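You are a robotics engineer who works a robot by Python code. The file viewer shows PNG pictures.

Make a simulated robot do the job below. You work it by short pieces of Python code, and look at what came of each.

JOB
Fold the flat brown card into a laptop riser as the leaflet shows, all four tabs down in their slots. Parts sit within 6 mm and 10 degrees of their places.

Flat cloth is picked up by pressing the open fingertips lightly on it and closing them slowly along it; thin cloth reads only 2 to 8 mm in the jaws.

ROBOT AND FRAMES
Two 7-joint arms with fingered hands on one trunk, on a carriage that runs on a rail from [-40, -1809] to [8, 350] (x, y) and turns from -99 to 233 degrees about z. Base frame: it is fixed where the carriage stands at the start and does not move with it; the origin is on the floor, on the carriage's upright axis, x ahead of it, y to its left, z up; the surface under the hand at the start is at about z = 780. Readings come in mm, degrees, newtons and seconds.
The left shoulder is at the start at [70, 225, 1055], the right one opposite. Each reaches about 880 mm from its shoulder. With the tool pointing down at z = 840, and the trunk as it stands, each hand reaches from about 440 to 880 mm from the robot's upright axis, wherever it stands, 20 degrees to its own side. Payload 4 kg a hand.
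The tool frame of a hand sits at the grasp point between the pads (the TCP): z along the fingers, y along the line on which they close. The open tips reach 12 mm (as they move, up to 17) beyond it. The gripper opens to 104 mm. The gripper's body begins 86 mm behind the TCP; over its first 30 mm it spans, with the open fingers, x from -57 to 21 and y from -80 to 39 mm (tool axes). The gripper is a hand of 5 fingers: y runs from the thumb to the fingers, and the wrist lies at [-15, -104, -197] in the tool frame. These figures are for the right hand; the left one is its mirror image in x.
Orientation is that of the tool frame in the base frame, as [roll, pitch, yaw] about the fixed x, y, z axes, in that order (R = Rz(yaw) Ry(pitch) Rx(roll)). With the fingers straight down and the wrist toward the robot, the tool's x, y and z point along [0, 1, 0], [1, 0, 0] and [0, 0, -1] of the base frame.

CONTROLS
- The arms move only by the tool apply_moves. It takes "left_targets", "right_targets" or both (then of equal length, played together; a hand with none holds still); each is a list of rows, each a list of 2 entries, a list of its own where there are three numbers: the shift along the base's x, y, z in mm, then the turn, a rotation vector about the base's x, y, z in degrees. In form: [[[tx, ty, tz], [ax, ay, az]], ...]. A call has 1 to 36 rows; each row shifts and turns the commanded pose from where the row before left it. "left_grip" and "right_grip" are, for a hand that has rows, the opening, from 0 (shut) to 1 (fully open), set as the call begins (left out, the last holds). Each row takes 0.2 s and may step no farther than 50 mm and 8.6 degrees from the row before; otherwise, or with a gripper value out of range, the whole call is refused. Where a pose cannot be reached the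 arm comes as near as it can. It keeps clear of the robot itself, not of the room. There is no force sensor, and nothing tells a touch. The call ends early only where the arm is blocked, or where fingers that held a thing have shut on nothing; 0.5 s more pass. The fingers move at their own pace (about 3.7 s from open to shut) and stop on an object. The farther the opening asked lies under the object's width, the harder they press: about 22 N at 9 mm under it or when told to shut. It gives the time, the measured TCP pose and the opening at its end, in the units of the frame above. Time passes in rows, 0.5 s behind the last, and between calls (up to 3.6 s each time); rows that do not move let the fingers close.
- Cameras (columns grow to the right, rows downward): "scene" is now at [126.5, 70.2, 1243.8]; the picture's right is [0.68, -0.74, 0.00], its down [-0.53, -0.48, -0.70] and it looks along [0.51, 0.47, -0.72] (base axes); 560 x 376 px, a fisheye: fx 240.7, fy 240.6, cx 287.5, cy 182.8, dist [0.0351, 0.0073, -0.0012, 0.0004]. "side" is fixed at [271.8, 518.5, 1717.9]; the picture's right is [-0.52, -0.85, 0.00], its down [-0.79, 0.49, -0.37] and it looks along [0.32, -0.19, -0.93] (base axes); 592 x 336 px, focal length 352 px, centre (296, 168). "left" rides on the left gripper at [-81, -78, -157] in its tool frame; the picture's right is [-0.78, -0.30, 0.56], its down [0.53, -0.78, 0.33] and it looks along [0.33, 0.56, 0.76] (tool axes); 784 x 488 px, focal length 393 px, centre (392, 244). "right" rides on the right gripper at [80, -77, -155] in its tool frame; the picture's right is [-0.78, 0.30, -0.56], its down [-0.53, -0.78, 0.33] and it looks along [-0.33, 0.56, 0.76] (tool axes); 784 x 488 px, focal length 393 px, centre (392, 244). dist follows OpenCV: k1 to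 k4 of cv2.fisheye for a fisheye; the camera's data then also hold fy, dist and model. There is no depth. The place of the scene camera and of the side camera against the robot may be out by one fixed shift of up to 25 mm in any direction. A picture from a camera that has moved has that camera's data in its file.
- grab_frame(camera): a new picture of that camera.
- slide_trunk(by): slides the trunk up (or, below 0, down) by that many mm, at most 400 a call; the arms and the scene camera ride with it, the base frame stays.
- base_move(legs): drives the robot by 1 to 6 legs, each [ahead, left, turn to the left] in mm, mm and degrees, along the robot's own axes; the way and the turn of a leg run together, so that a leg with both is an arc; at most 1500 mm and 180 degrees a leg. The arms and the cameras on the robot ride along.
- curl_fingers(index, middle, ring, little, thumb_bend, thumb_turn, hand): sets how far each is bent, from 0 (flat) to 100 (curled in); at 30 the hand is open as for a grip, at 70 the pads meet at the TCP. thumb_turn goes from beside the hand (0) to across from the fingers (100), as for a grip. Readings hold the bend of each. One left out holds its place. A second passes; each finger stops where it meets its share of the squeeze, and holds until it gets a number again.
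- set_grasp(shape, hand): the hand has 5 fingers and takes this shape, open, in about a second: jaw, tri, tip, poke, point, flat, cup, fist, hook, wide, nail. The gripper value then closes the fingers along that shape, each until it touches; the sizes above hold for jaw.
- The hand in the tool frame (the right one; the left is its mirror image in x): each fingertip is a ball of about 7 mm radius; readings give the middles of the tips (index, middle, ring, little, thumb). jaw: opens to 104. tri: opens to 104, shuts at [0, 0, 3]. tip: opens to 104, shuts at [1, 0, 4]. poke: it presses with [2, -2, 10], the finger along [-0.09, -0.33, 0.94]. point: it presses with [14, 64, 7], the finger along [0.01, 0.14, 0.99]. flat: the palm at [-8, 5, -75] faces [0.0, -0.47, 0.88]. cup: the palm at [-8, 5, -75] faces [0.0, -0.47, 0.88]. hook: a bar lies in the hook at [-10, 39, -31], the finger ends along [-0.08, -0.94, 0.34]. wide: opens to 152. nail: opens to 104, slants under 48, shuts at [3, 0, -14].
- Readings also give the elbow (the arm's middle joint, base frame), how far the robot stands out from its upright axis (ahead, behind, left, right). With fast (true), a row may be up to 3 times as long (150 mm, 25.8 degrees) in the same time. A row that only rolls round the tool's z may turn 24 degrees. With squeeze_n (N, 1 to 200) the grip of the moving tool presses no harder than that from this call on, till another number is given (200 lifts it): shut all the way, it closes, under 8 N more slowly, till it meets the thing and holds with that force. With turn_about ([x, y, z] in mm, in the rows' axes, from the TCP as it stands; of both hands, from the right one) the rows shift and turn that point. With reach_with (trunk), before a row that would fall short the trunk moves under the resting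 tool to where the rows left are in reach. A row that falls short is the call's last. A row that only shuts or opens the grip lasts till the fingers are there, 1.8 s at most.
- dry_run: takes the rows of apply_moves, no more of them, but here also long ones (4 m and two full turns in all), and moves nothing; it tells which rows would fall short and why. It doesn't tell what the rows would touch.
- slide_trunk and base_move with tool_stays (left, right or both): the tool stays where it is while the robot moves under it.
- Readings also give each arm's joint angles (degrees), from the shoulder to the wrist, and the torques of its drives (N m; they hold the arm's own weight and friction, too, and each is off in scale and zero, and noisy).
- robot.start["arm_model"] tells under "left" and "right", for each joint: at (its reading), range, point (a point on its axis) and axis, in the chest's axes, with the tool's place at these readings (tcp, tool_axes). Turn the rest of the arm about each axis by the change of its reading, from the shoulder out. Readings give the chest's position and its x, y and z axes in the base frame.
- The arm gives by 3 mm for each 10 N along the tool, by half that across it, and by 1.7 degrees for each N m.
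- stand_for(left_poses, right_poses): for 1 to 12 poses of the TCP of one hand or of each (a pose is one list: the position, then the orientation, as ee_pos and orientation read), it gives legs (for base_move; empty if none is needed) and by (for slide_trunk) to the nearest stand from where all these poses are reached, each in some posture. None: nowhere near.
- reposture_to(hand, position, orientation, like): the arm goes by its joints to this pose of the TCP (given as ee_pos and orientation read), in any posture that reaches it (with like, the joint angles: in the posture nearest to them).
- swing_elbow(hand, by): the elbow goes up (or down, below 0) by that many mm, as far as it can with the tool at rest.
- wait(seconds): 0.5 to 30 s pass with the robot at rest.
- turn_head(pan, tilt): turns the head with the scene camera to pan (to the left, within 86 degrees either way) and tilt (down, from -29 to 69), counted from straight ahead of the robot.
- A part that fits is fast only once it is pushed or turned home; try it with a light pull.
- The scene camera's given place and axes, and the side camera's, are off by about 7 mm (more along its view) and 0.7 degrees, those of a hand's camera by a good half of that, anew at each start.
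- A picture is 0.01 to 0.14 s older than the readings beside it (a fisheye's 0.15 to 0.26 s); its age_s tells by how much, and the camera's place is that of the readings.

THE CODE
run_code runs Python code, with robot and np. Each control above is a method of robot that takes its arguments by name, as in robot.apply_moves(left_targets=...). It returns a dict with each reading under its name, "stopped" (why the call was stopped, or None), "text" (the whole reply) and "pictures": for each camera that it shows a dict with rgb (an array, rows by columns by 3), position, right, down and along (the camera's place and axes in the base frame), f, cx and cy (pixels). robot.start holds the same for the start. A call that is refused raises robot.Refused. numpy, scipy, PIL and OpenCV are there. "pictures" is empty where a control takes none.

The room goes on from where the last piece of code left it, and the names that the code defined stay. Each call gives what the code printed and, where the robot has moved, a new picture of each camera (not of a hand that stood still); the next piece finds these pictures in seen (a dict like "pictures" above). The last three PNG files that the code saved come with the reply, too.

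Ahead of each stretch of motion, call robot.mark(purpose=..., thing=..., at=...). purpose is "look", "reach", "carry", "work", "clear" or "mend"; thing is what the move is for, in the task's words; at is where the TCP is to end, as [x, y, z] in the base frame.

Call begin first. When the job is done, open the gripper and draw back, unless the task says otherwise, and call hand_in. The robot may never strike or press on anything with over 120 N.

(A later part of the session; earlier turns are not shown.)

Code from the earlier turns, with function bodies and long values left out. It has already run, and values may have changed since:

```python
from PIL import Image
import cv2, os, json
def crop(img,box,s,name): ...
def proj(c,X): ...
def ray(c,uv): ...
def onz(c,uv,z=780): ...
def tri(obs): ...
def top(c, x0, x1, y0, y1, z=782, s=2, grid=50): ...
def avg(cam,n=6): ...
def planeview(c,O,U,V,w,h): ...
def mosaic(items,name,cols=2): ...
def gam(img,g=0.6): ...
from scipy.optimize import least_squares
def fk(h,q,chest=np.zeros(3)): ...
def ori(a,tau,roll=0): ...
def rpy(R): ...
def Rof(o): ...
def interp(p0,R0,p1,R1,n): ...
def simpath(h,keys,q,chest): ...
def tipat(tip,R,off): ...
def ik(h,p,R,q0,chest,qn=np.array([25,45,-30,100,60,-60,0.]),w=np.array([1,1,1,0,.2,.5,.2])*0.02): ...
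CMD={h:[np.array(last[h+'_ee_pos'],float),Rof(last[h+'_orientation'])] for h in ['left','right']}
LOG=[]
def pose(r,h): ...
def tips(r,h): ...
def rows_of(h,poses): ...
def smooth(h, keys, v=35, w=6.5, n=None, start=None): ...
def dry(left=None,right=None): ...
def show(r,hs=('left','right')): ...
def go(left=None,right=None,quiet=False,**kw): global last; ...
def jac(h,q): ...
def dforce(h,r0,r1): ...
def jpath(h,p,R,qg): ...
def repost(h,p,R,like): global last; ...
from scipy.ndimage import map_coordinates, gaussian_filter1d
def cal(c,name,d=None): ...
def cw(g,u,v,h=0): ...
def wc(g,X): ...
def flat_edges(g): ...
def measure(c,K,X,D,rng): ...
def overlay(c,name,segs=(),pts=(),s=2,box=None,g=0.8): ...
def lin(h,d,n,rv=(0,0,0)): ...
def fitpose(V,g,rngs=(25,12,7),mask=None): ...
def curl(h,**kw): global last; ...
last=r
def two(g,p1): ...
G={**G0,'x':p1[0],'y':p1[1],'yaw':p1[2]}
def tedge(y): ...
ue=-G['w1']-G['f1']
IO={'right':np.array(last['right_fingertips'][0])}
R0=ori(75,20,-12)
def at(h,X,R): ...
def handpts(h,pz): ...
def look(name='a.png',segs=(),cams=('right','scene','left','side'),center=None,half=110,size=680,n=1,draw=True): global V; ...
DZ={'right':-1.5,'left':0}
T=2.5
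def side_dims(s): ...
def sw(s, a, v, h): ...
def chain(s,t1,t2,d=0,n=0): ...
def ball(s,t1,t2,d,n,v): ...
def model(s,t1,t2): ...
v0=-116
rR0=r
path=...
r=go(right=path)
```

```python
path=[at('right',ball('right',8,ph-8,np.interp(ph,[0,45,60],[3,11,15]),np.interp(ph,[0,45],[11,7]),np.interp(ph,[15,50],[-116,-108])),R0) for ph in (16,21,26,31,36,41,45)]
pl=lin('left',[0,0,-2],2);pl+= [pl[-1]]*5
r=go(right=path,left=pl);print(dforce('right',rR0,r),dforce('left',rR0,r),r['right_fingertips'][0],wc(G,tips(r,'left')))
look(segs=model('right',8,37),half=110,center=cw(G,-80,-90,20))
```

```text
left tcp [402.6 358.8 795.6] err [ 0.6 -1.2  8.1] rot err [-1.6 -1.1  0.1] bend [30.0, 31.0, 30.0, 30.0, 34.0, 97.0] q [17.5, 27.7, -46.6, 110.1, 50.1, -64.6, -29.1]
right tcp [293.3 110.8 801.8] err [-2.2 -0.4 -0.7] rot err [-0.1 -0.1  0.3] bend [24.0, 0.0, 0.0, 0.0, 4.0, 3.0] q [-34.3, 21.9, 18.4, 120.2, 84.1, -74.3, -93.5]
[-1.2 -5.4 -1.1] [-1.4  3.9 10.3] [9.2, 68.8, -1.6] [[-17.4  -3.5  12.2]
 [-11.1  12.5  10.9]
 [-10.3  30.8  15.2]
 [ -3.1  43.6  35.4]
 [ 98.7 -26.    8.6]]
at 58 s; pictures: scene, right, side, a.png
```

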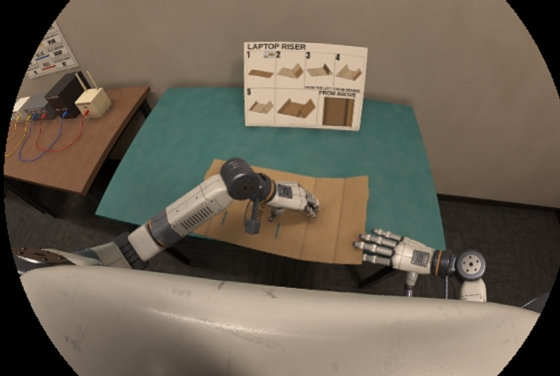

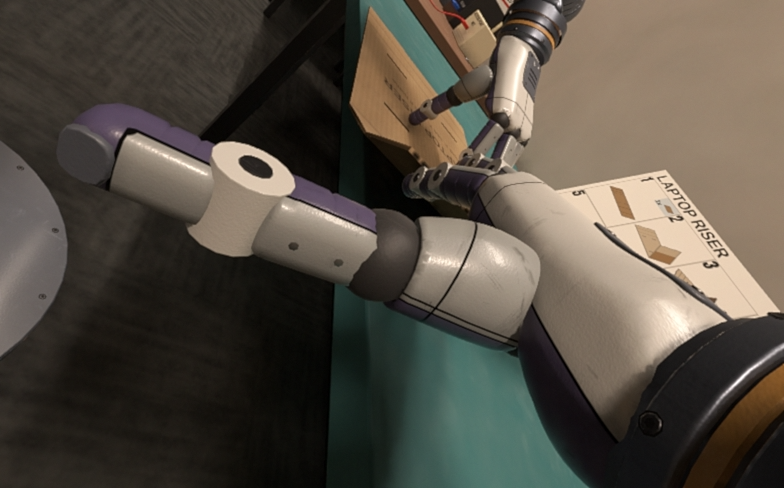

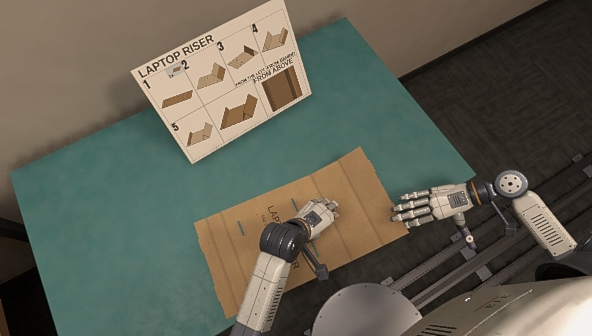

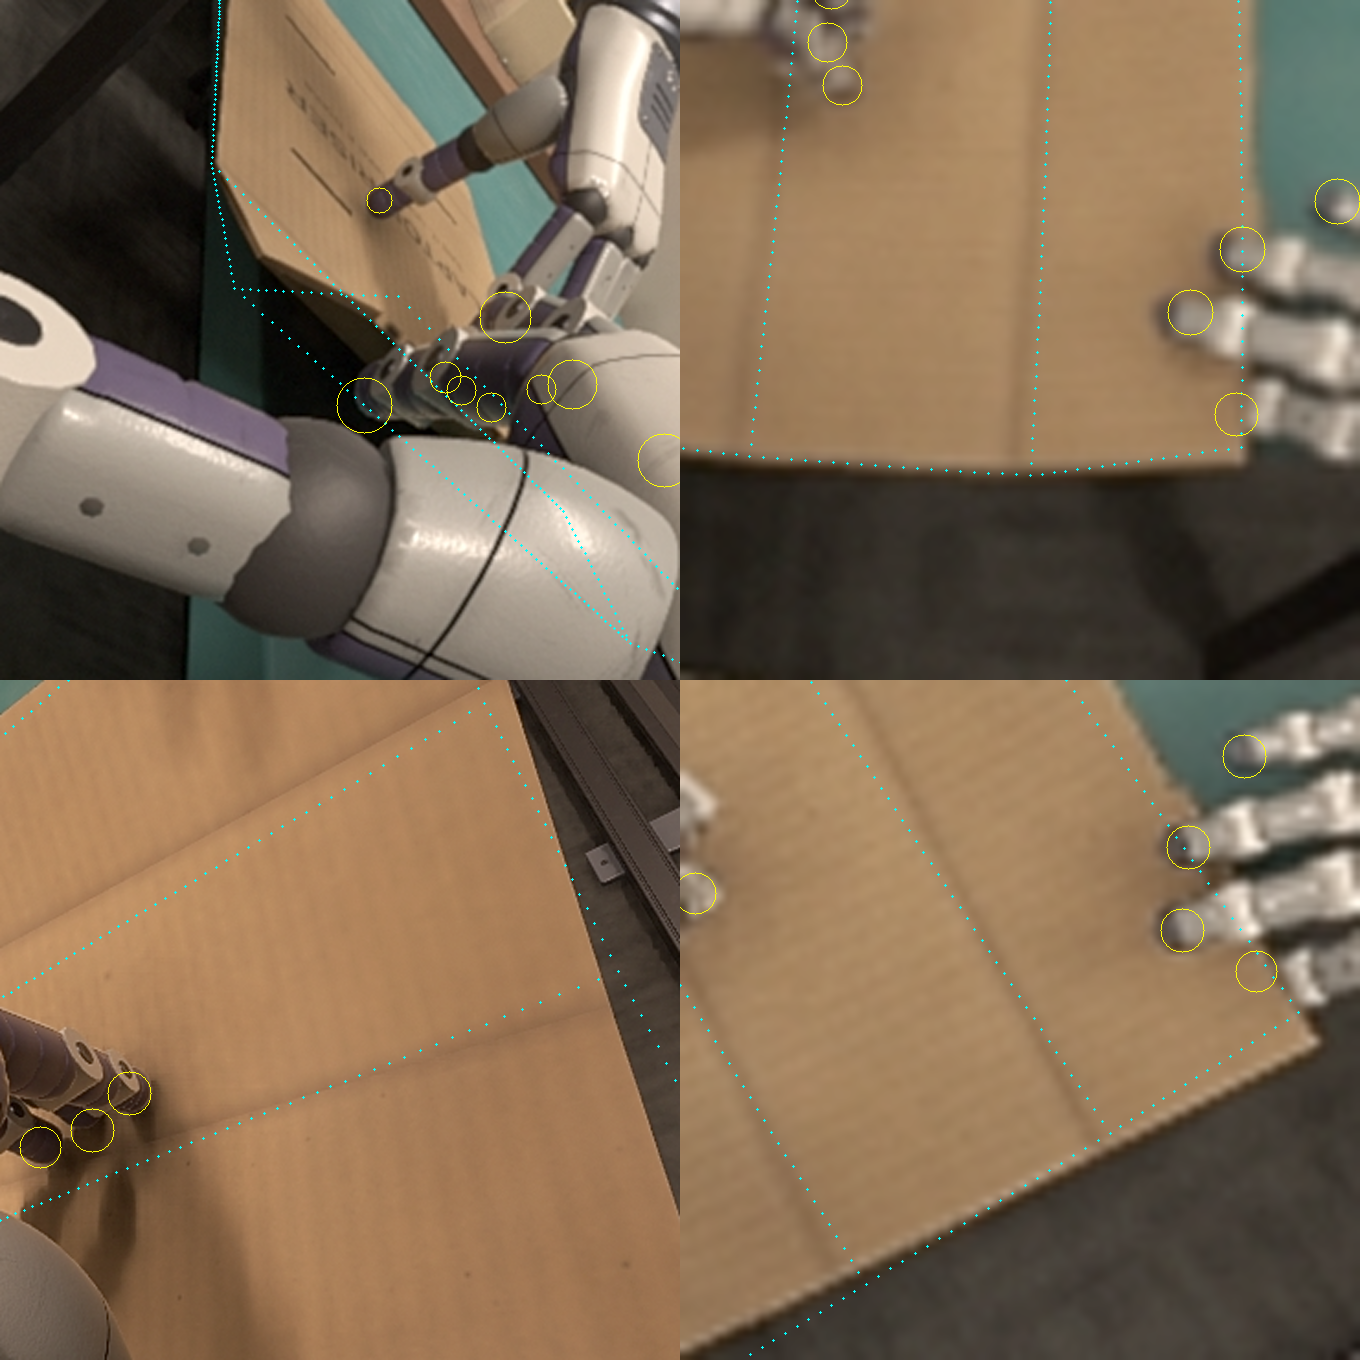

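```python
ST=dict(x=413.,y=319.,yaw=-7.,t1=15.,t2=18.,t3=0.,t4=0.)
def profile(st):
    out={}
    for s,(a,b) in {'right':('t1','t2'),'left':('t3','t4')}.items():
        w,f=side_dims(s);Q=np.array([np.zeros(2),chain(s,st[a],st[b],f),chain(s,st[a],st[b])])
        if s=='left': Q[:,0]=G['B']-Q[:,0]
        out[s]=Q
    return np.vstack([out['right'][::-1],out['left']])
def edges(st):
    g={**G,'x':st['x'],'y':st['y'],'yaw':st['yaw']};Q=profile(st);E=[]
    for v in(-130,130):
        for q,p in zip(Q,Q[1:]):
            a=q+(p-q)*.08;b=p+(q-p)*.08;E.append(('e',cw(g,a[0],v,a[1]),cw(g,b[0],v,b[1]),max(5,int(np.linalg.norm(p-q)/9))))
    for q in(Q[0],Q[-1]):
        for a,b in[(-126,-90),(-40,40),(90,126)]: E.append(('e',cw(g,q[0],a,q[1]),cw(g,q[0],b,q[1]),7))
    for q in Q[1:-1]: E.append(('c',cw(g,q[0],-122,q[1]),cw(g,q[0],122,q[1]),20))
    for u in(g['s1'],g['s2']):
        for a,b in[(-80,-50),(50,80)]: E.append(('s',cw(g,u,a),cw(g,u,b),5))
    K=[];X=[];D=[]
    for k,a,b,n in E:
        K+=[k]*n;X.append(np.linspace(a,b,n));D+=[(b-a)/np.linalg.norm(b-a)]*n
    return K,np.vstack(X),np.array(D)
def measure2(c,K,X,D,rng):
    im=c['rgb'].astype(float);Hh,Ww=im.shape[:2];uv=proj(c,X);t=proj(c,X+D)-uv;t/=np.linalg.norm(t,axis=1)[:,None];n=np.stack([-t[:,1],t[:,0]],1);out=[]
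    for i,k in enumerate(K):
        if not np.isfinite(uv[i]).all() or not np.isfinite(n[i]).all(): continue
        ppm=c['f']/np.linalg.norm(X[i]-c['position']);R_=max(3.5,rng*ppm);s=np.arange(-R_,R_+.01,.25);pts=uv[i]+s[:,None]*n[i]
        if pts.min()<2 or pts[:,0].max()>Ww-2 or pts[:,1].max()>Hh-2: continue
        pr=np.stack([map_coordinates(im[...,j],[pts[:,1]-.5,pts[:,0]-.5],order=1) for j in range(3)],1)
        br=(pr[:,0]>1.15*pr[:,1])&(pr[:,1]>1.33*pr[:,2])&(pr[:,0]>75);gr=(pr[:,1]>1.12*pr[:,0])|((pr[:,0]<70)&(pr[:,1]<1.4*pr[:,2]))
        if k=='e':
            if not((br[0] and gr[-1])or(br[-1] and gr[0])): continue
            j=np.argmax(np.abs(gaussian_filter1d(pr[:,0],3,order=1)))
        elif k=='c':
            if not br.all(): continue
            j=np.argmax(gaussian_filter1d(pr[:,0],max(3,1.5*ppm*4),order=2,mode='nearest'))
        elif k=='s':
            if not(br[0] and br[-1]) or pr[:,0].min()>.8*pr[0,0]: continue
            j=np.argmin(gaussian_filter1d(pr[:,0],max(3,2.5*ppm*4),mode='nearest'))
        if 1<j<len(s)-2: out.append((i,pts[j],n[i]))
    return np.array([o[0] for o in out],int),np.array([o[1] for o in out]).reshape(-1,2),np.array([o[2] for o in out]).reshape(-1,2)
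def fit(V,free=('x','y','yaw','t1','t2'),rngs=(14,9,6,5),**init):
    global ST
    st={**ST,**init}
    for rng in rngs:
        K,X,D=edges(st);Ms={k:measure2(cal(c,k),K,X,D,rng) for k,c in V.items()};x0=np.array([st[f] for f in free],float)
        def res(x):
            _,X,_=edges({**st,**dict(zip(free,x))})
            return np.concatenate([((proj(cal(V[k],k),X[I])-pt)*n).sum(1)*(0.35 if k in('left','right') else 1) for k,(I,pt,n) in Ms.items() if len(I)]+[(x-x0)*.02])
        s=least_squares(res,x0,loss='cauchy',f_scale=.7);st.update(dict(zip(free,map(float,s.x))))
    ST=st;G.update(x=st['x'],y=st['y'],yaw=st['yaw'])
    print({k:round(v,1) for k,v in st.items()},{k:len(m[0]) for k,m in Ms.items()},'med %.2f'%np.median(abs(s.fun)))
def both(): return model('right',ST['t1'],ST['t2'])+model('left',ST['t3'],ST['t4'])
def view(name='a.png',segs=None,center=None,half=110,size=680,cams=None,draw=True):
    segs=both() if segs is None else segs;ims=[]
    for k in cams or V:
        c=cal(V[k],k);X=np.array(center);uv=proj(c,X);hp=int(half*c['f']/np.linalg.norm(X-c['position']));H,W=c['rgb'].shape[:2];hp=min(hp,H//2)
        uv=np.nan_to_num(uv);x0=int(np.clip(uv[0]-hp,0,W-2*hp));y0=int(np.clip(uv[1]-hp,0,H-2*hp))
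        im=overlay(V[k],k,segs=segs,pts=(list(tips(last,'right'))+list(tips(last,'left'))) if draw else (),s=size/(2*hp),box=(x0,y0,x0+2*hp,y0+2*hp));ims.append(cv2.resize(im,(size,size)))
    while len(ims)%2: ims.append(ims[0]*0)
    Image.fromarray(np.vstack([np.hstack(ims[i:i+2]) for i in range(0,len(ims),2)])).save(name)
def snap(n=1):
    global V
    V={k:avg(k,n) for k in ('right','scene','left','side')}
fit(V);view(center=cw(G,-30,-40,20),half=200);print(wc(G,tips(last,'right')),wc(G,tips(last,'left')),profile(ST))
```

```text
{'x': 416.6, 'y': 311.2, 'yaw': -7.8, 't1': 18.2, 't2': 11.2, 't3': 0.0, 't4': 0.0} {'right': 38, 'scene': 72, 'left': 69, 'side': 209} med 0.25
[[-149.9 -101.2   40.9]
 [-123.8  -84.6   74.7]
 [-135.8  -64.2   80.3]
 [-160.1  -48.5   91.8]
 [-271.7 -222.6   62.4]] [[-11.6  -6.1  12.2]
 [ -3.6   9.2  10.9]
 [ -0.9  27.2  15.2]
 [  7.7  39.3  35.4]
 [101.4 -41.    8.6]] [[-147.7   63.8]
 [ -83.4   27.5]
 [   0.     0. ]
 [ 269.4    0. ]
 [ 311.     0. ]
 [ 344.7    0. ]]
at 58 s; pictures: a.png
```

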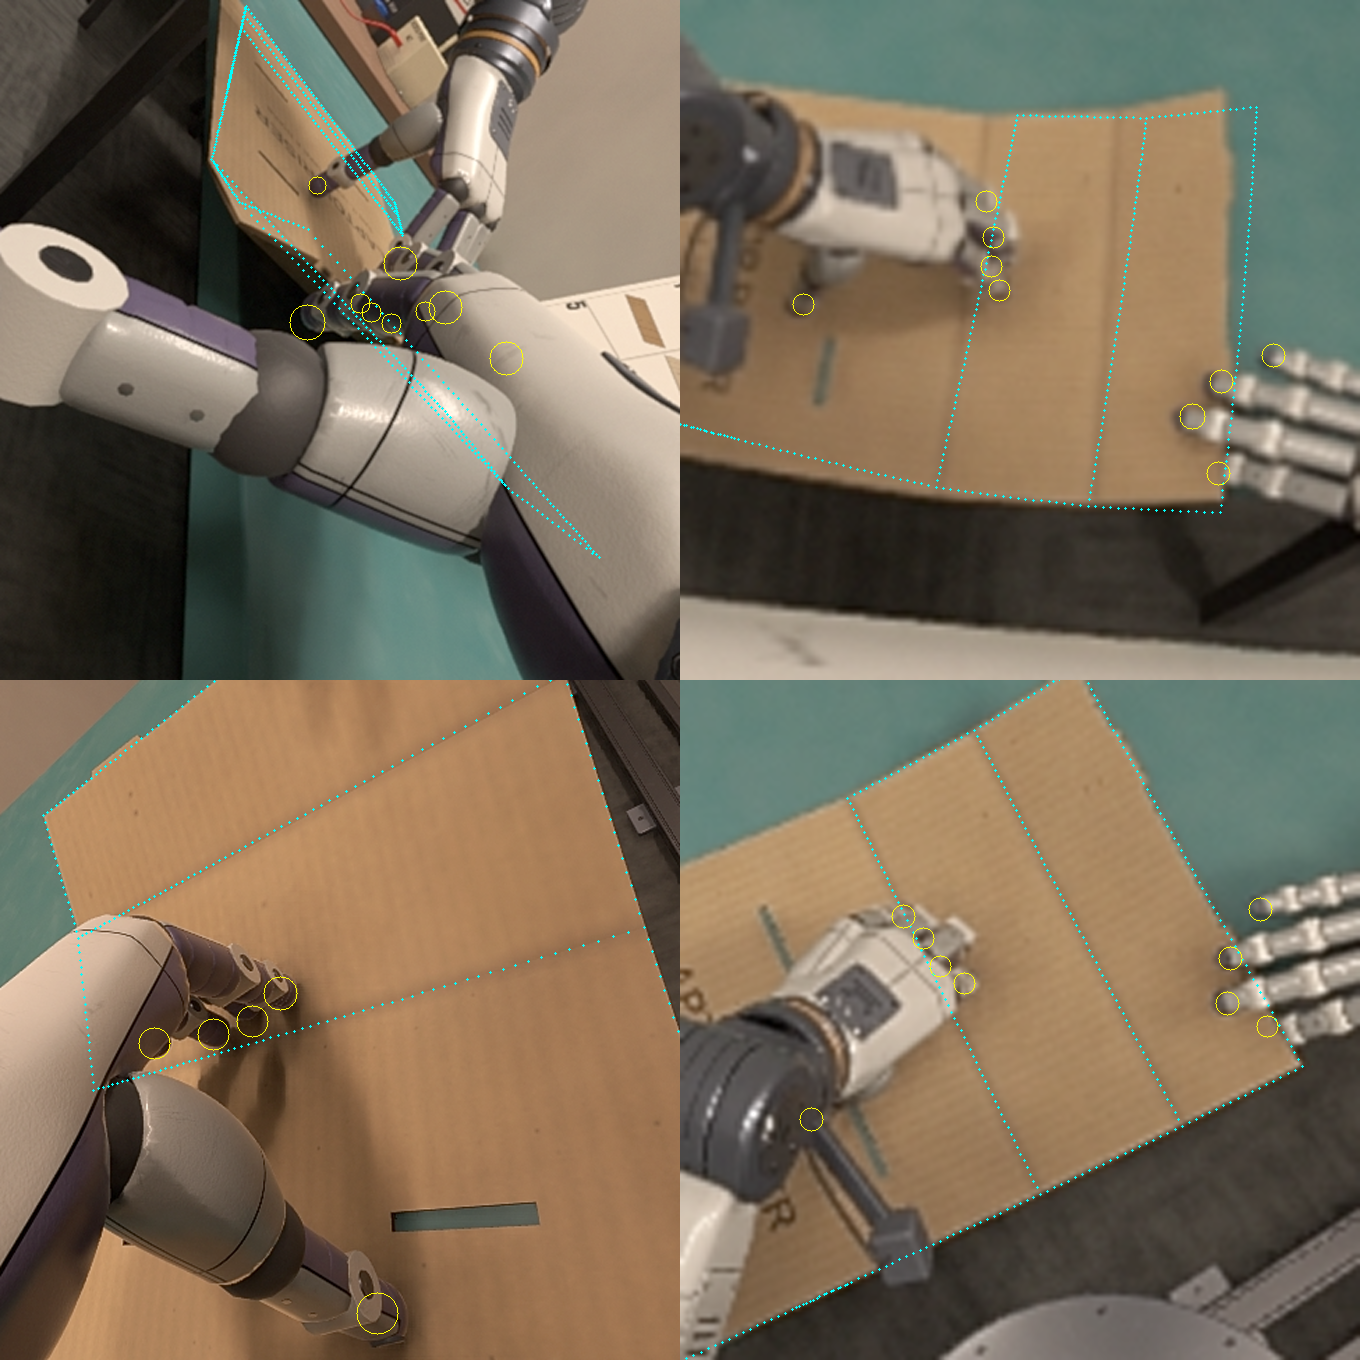

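```python
Vold=V;snap()
for k in V: print(k,V[k]['position'],Vold[k]['position'],np.round(V[k]['right'],3).tolist(),np.round(Vold[k]['right'],3).tolist())
Image.fromarray(np.vstack([overlay(VV['scene'],'scene',segs=both(),s=4,box=(130,130,460,290)) for VV in (Vold,V)])).save('b.png')
fit(V);view(center=cw(G,-30,-40,20),half=200)
```

```text
right [160.3  16.3 901.9] [161.2  16.4 902.2] [0.629, -0.072, 0.774] [0.629, -0.074, 0.774]
scene [ 141.9  350.1 1404.3] [ 141.3  350.3 1404.4] [0.088, -0.996, 0.0] [0.088, -0.996, 0.0]
left [302.  425.5 948.4] [302.  425.5 948.4] [-0.81, 0.094, -0.579] [-0.81, 0.094, -0.579]
side [ 271.8  518.5 1717.9] [ 271.8  518.5 1717.9] [-0.524, -0.852, 0.0] [-0.524, -0.852, 0.0]
{'x': 416.5, 'y': 311.5, 'yaw': -7.8, 't1': 18.3, 't2': 11.4, 't3': 0.0, 't4': 0.0} {'right': 87, 'scene': 153, 'left': 69, 'side': 208} med 0.27
at 58 s; pictures: b.png, a.png
```

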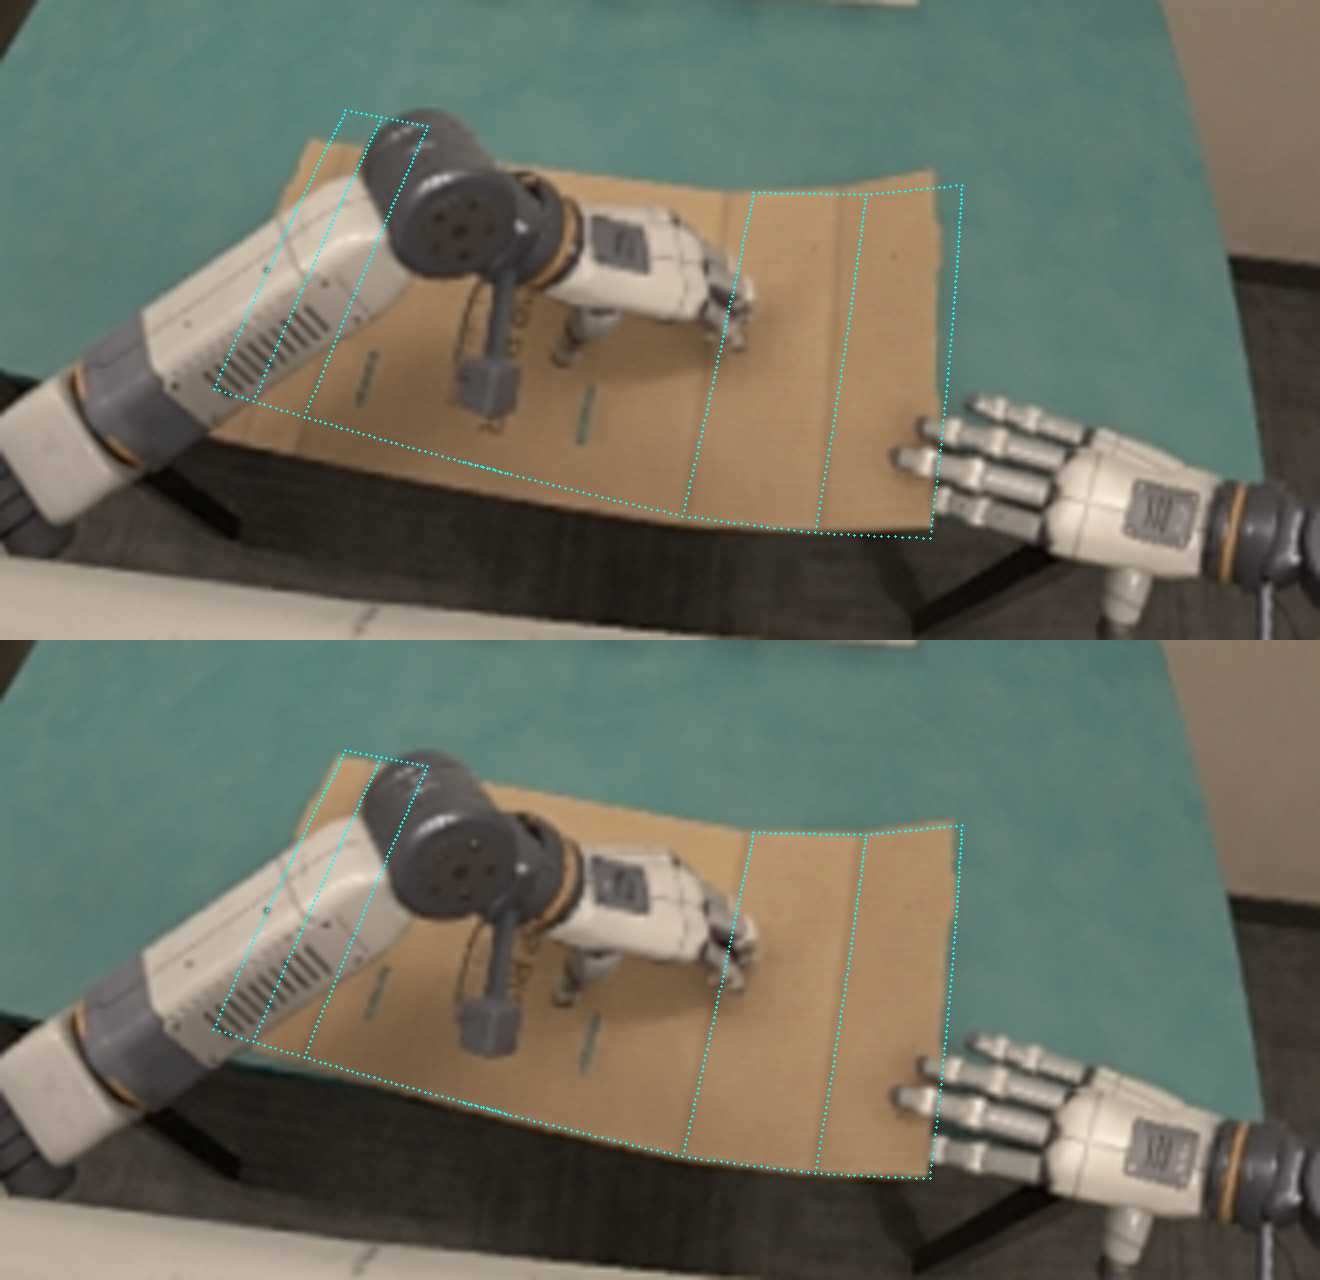

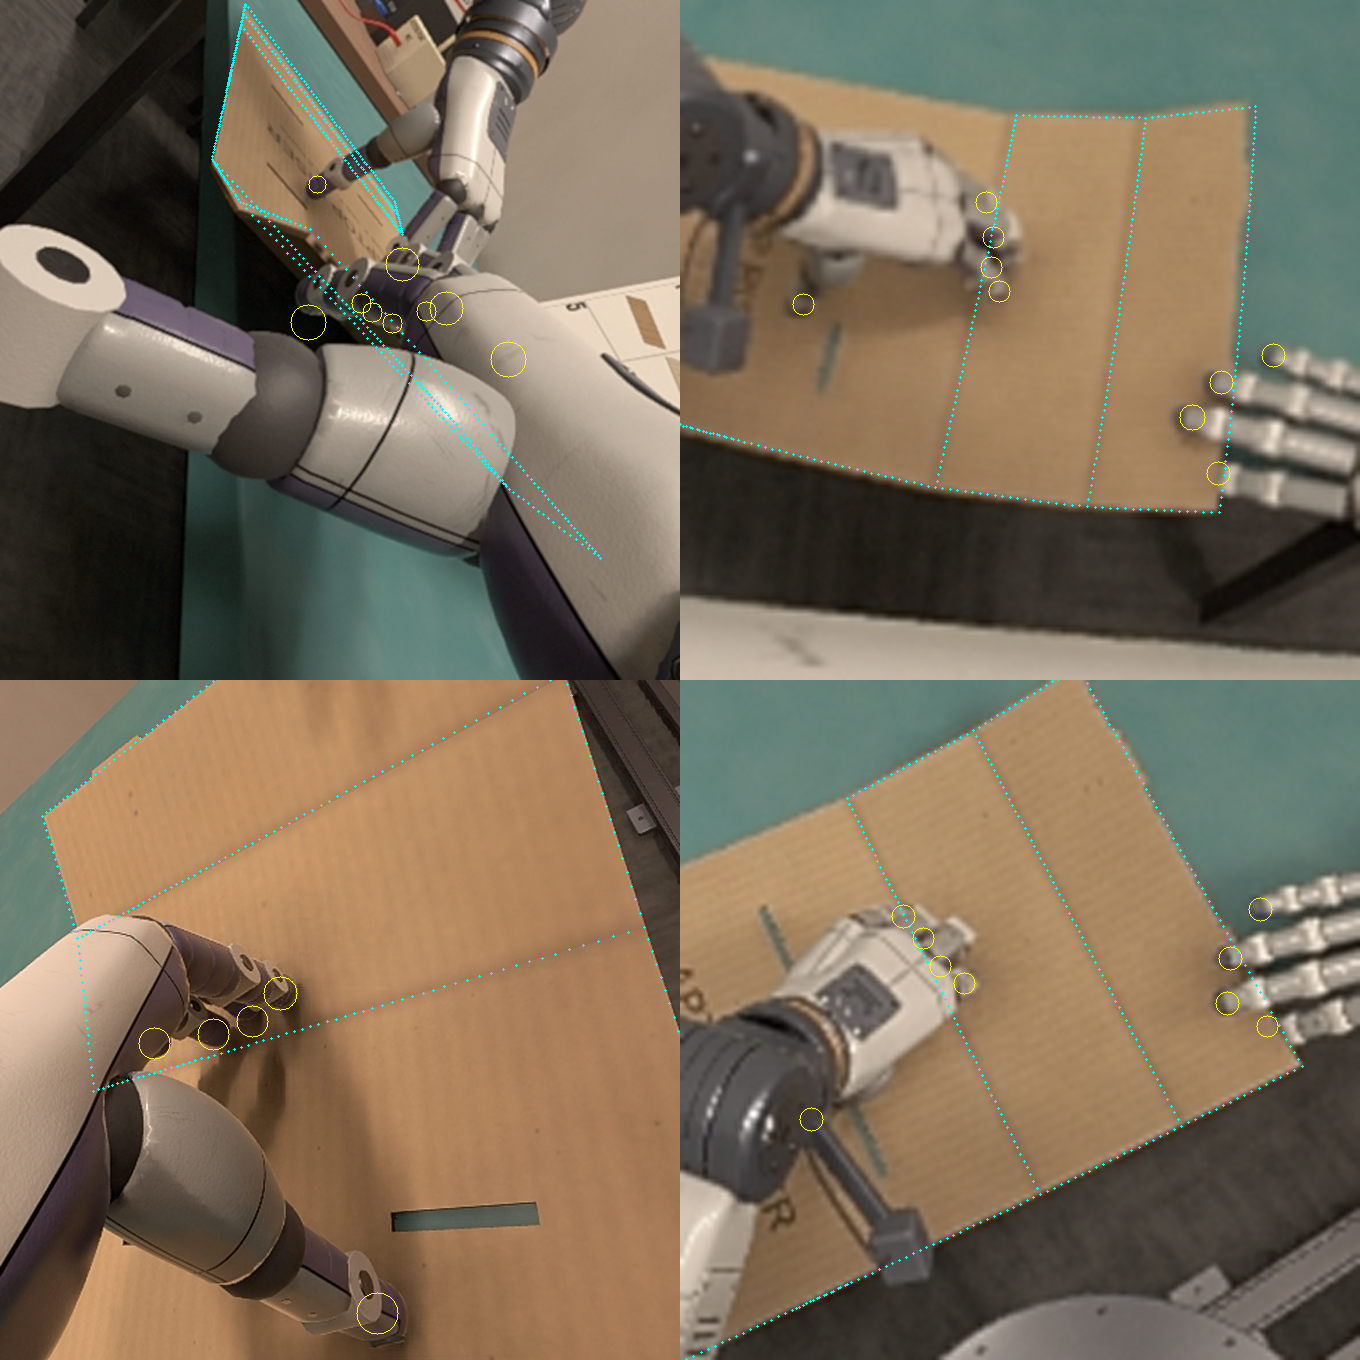

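```python
robot.mark(purpose="mend",thing="flat brown card: hold it by its base instead of the wall",at=cw(G,97,-58,9).tolist())
pR,_=CMD['right'];b0=wc(G,pR+R0@IO['right']);tip0=chain('right',ST['t1'],ST['t2']);off=b0[[0,2]]-tip0;print(b0,off)
path=[]
for f_ in (.92,.78,.6,.44,.34,.3):
    q=chain('right',ST['t1']*f_,ST['t2']*f_)+off+(1-f_)*np.array([-2,0]);path.append(at('right',cw(G,q[0],b0[1],q[1]),R0))
print(path[-1][0]+R0@IO['right'])
pl=lin('left',[0,0,4],6)
r=go(right=path,left=pl);print(wc(G,tips(r,'right')[0]))
snap();fit(V,t1=6,t2=4)
RL=ori(-79,0.5);pL=cw(G,97,-58,0)
r=go(left=smooth('left',[(CMD['left'][0]+[0,0,22],RL),(pL+[0,0,31],RL),(pL+[0,0,24],RL)],v=16));rLfree=r
snap();fit(V);view(center=cw(G,-100,-80,20),half=150)
```

```text
[-143.2  -98.1   48.5] [  4.3 -15.7]
[298.  168.7 787.4]
left tcp [401.3 358.2 794.7] err [-0.7 -1.8  3.2] rot err [-0.8 -0.6 -0. ] bend [30.0, 32.0, 30.0, 30.0, 35.0, 97.0] q [18.0, 27.4, -47.1, 109.8, 49.7, -65.8, -28.5]
right tcp [293.1  96.5 757.5] err [-0.4 -0.6 -0.7] rot err [-0.2  0.1  0.3] bend [11.0, 0.0, 0.0, 0.0, 4.0, 3.0] q [-33.1, 21.3, 16.9, 111.9, 85.0, -73.2, -101.2]
[-154.2  -95.2   12.5]
{'x': 415.7, 'y': 315.4, 'yaw': -9.4, 't1': 7.5, 't2': 3.1, 't3': 0.0, 't4': 0.0} {'right': 86, 'scene': 157, 'left': 69, 'side': 210} med 0.25
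left tcp [374.4 420.7 807.9] err [0.2 0.2 0.6] rot err [-0.1 -0.1  0.3] bend [30.0, 30.0, 30.0, 30.0, 35.0, 97.0] q [13.4, 37.8, -42.5, 118.2, 55.7, -66.1, -31.0]
{'x': 416.4, 'y': 315.1, 'yaw': -9.3, 't1': 10.2, 't2': -1.3, 't3': 0.0, 't4': 0.0} {'right': 84, 'scene': 195, 'left': 78, 'side': 214} med 0.35
at 67 s; pictures: scene, right, left, side, a.png
```

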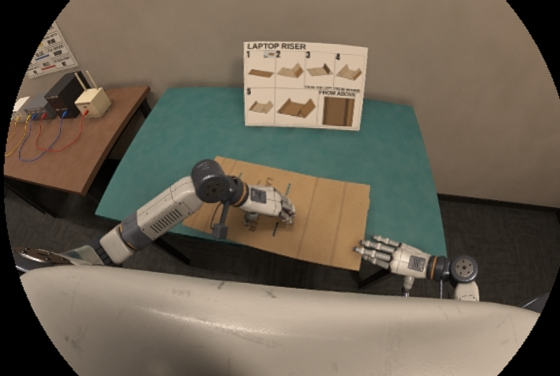

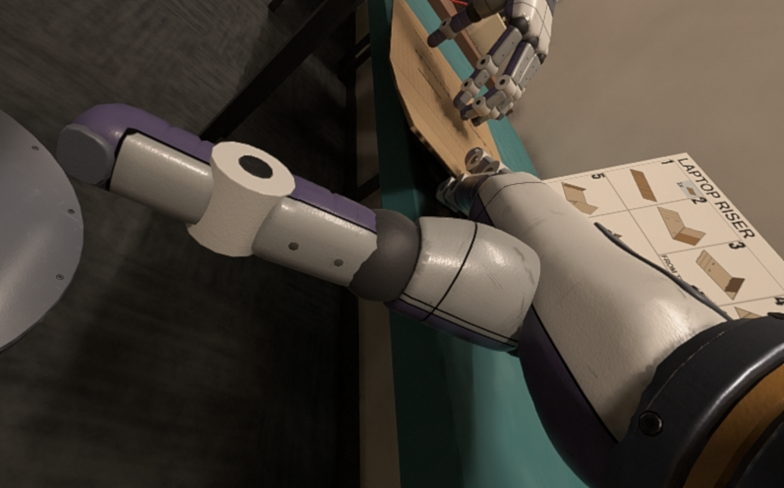

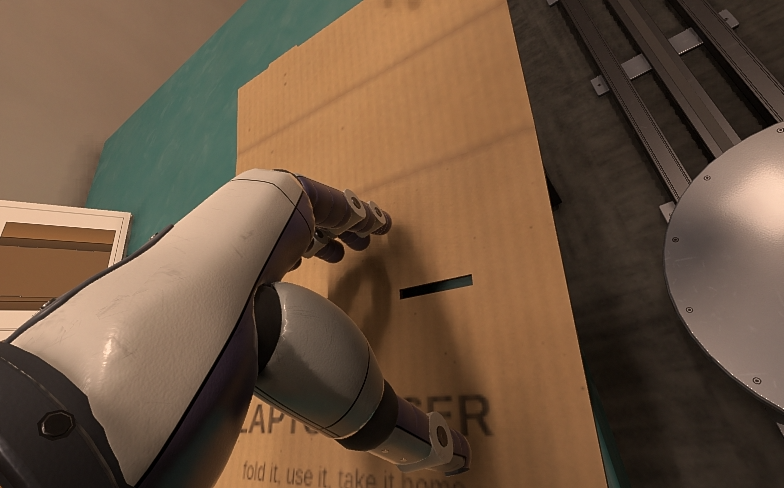

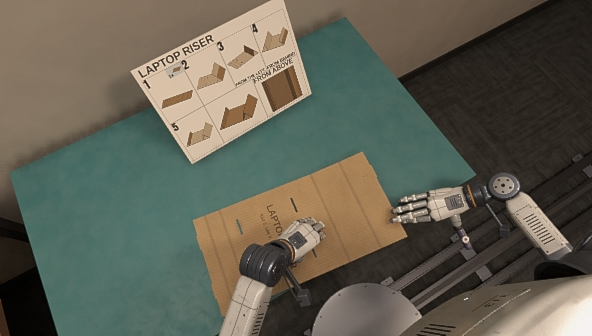

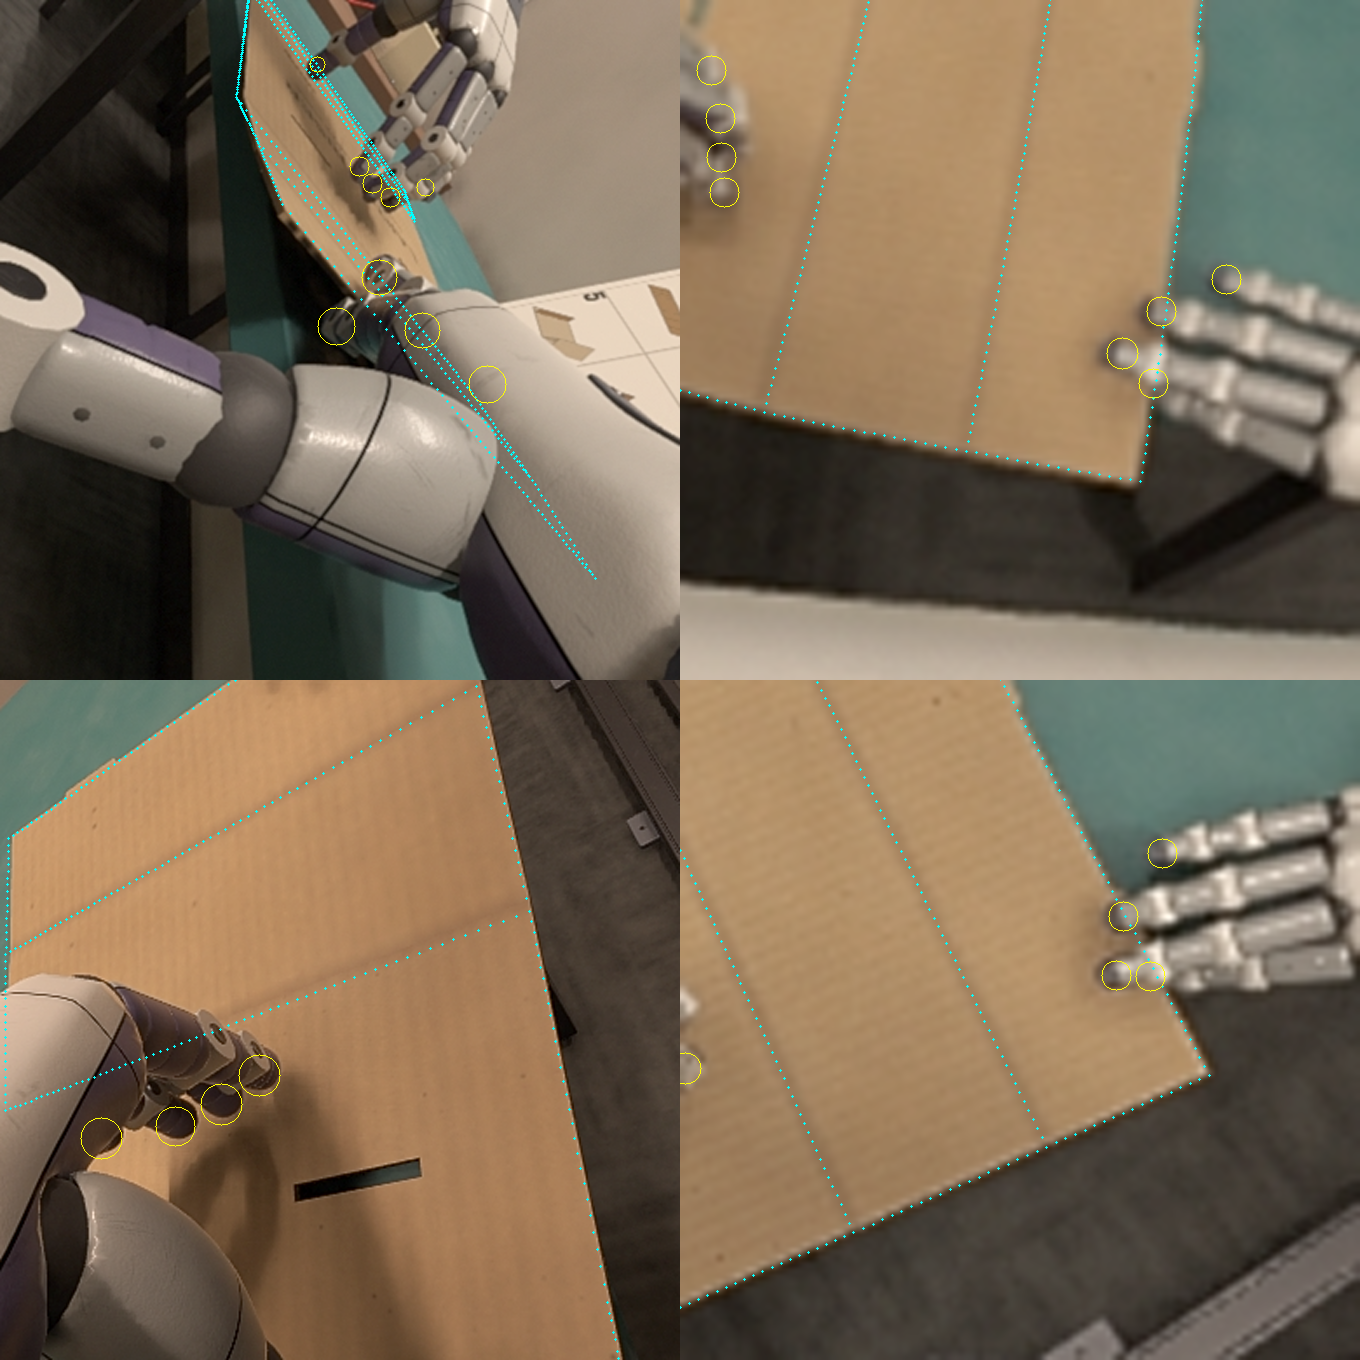

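```python
print(last['right_bend'],last['right_fingertips'],last['left_fingertips']);print(wc(G,tips(last,'right')),wc(G,tips(last,'left')))
for r_ in LOG[-6:]: print(r_['clock'],r_['right_bend'][0],r_['right_fingertips'][0],r_['right_joint torques'])
keep=dict(ST)
fit({'scene':Vold['scene']},x=413,y=322,yaw=-2,t1=12,t2=25)
fit({'right':Vold['right']},x=413,y=316,yaw=-6,t1=16,t2=15)
ST=keep
_edges=edges
def edges(st):
    K,X,D=_edges(st)
    if st.get('lift',0):
        u=wc({**G,'x':st['x'],'y':st['y'],'yaw':st['yaw']},X)[:,0];X=X.copy();X[:,2]+=st['lift']*(345-u)/345
    return K,X,D
fit(V,free=('x','y','yaw','t1','t2','lift'),lift=3);ST['lift']=0
mosaic([(gam(V['right']['rgb'],.5),(385,110,525,230),6),(gam(V['side']['rgb']),(380,180,450,240),12)],'a.png')
```

```text
[10.0, 0.0, 0.0, 0.0, 4.0, 3.0] [[-5.2, 83.4, -12.8], [-10.8, 108.1, -22.2], [-33.4, 96.8, -24.6], [-53.9, 78.4, -39.1], [108.3, -43.8, -88.3]] [[-6.5, 58.2, 2.9], [10.8, 58.4, 3.7], [28.5, 59.9, 0.4], [43.0, 57.1, -19.8], [0.6, -58.9, 1.0]]
[[-161.4  -82.4   14.5]
 [-141.7  -78.5   32.5]
 [-155.2  -57.3   35.7]
 [-179.2  -41.    47.2]
 [-294.6 -212.8   18.2]] [[ 40.6 -44.2  22.3]
 [ 46.5 -27.9  21.5]
 [ 51.4 -10.8  24.9]
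 [ 59.3   1.7  45.1]
 [152.8 -78.7  23. ]]
47.9 16.0 [8.3, 77.5, -8.3] [-1.09, 5.25, 3.69, 6.51, 0.91, -0.14, 0.08]
53.5 17.0 [8.0, 78.0, -7.1] [-0.73, 4.86, 3.01, 6.65, 1.03, -0.23, 0.03]
55.4 16.0 [8.1, 75.9, -6.2] [-1.09, 4.79, 3.22, 7.3, 1.5, -0.03, 0.04]
57.3 24.0 [9.2, 68.8, -1.6] [-0.21, 2.88, 1.6, 8.14, 1.92, 0.0, 0.19]
60.2 11.0 [2.8, 83.7, -12.1] [-0.3, 5.07, 3.12, 7.01, 1.14, 0.12, 0.07]
65.0 10.0 [-5.2, 83.4, -12.8] [-0.89, 5.08, 3.38, 6.6, 1.04, -0.05, -0.02]
{'x': 411.9, 'y': 320.3, 'yaw': -2.9, 't1': 18.0, 't2': 15.6, 't3': 0.0, 't4': 0.0} {'scene': 167} med 0.24
{'x': 415.4, 'y': 316.6, 'yaw': -2.7, 't1': 16.3, 't2': 19.1, 't3': 0.0, 't4': 0.0} {'right': 86} med 0.20
{'x': 415.9, 'y': 315.6, 'yaw': -9.3, 't1': 5.9, 't2': 2.4, 't3': 0.0, 't4': 0.0, 'lift': 5.0} {'right': 76, 'scene': 193, 'left': 80, 'side': 213} med 0.26
at 67 s; pictures: a.png
```

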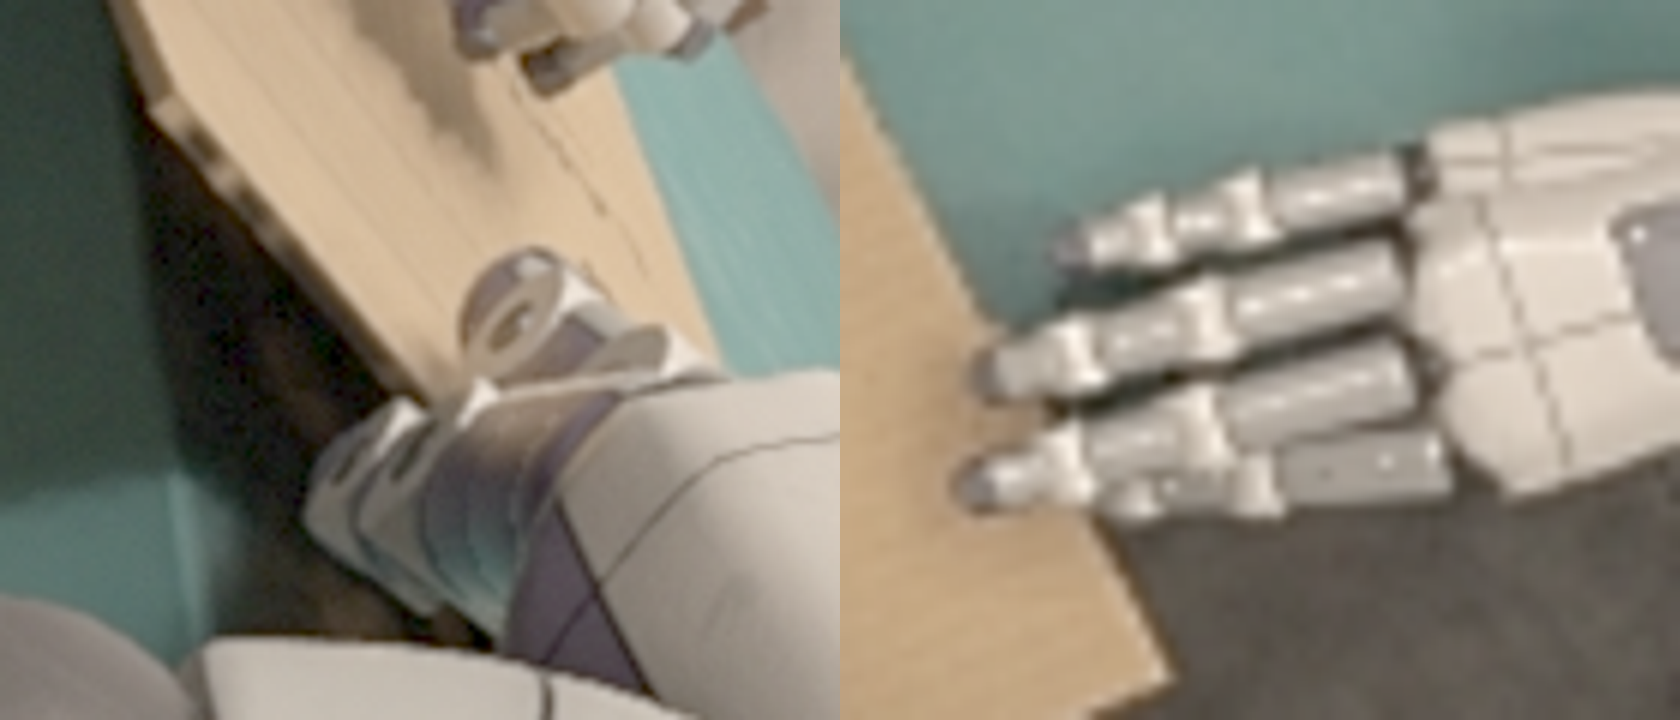

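```python
robot.mark(purpose="reach",thing="base panel of the card: hold it down",at=[374,420,792])
pl=smooth('left',[([CMD['left'][0][0],CMD['left'][0][1],788.],ori(-79,1))],v=5);n=len(pl)
du=cw(G,1,0)-cw(G,0,0)
pr=[tuple(CMD['right'])]*(n-2)+lin('right',du*4,2)
r=go(left=pl,right=pr);print(dforce('left',rLfree,r),wc(G,tips(r,'right')[0]),r['right_fingertips'][0])
robot.mark(purpose="mend",thing="right index under the card's end",at=CMD['right'][0].tolist())
r=curl('right',index=15);print(wc(G,tips(r,'right')[0]))
snap();snap();fit(V);view(center=cw(G,-130,-80,20),half=80)
```

```text
left tcp [374.9 418.3 791.9] err [ 0.7 -2.2  3.9] rot err [-0.5 -0.3  0.2] bend [30.0, 30.0, 30.0, 30.0, 35.0, 97.0] q [12.3, 37.7, -42.9, 115.9, 56.2, -63.1, -33.8]
right tcp [294.  100.5 758.2] err [-0.2 -0.5  0. ] rot err [-0.1 -0.1  0.1] bend [11.0, 0.0, 0.0, 0.0, 4.0, 3.0] q [-33.0, 21.1, 16.6, 112.1, 84.7, -72.9, -100.9]
[-2.   3.3 11.1] [-157.9  -81.8   15.5] [-5.2, 83.4, -12.8]
[12.0, 0.0, 0.0, 0.0, 4.0, 3.0] [[14.1, 82.3, -10.7], [-10.7, 105.9, -20.5], [-33.4, 96.8, -24.6], [-53.9, 78.4, -39.1], [108.3, -43.8, -88.3]] None
[-156.2 -100.1    9.5]
{'x': 416.4, 'y': 315.0, 'yaw': -9.3, 't1': 6.3, 't2': 1.5, 't3': 0.0, 't4': 0.0, 'lift': 0} {'right': 75, 'scene': 191, 'left': 75, 'side': 214} med 0.26
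at 75 s; pictures: scene, right, left, side, a.png
```

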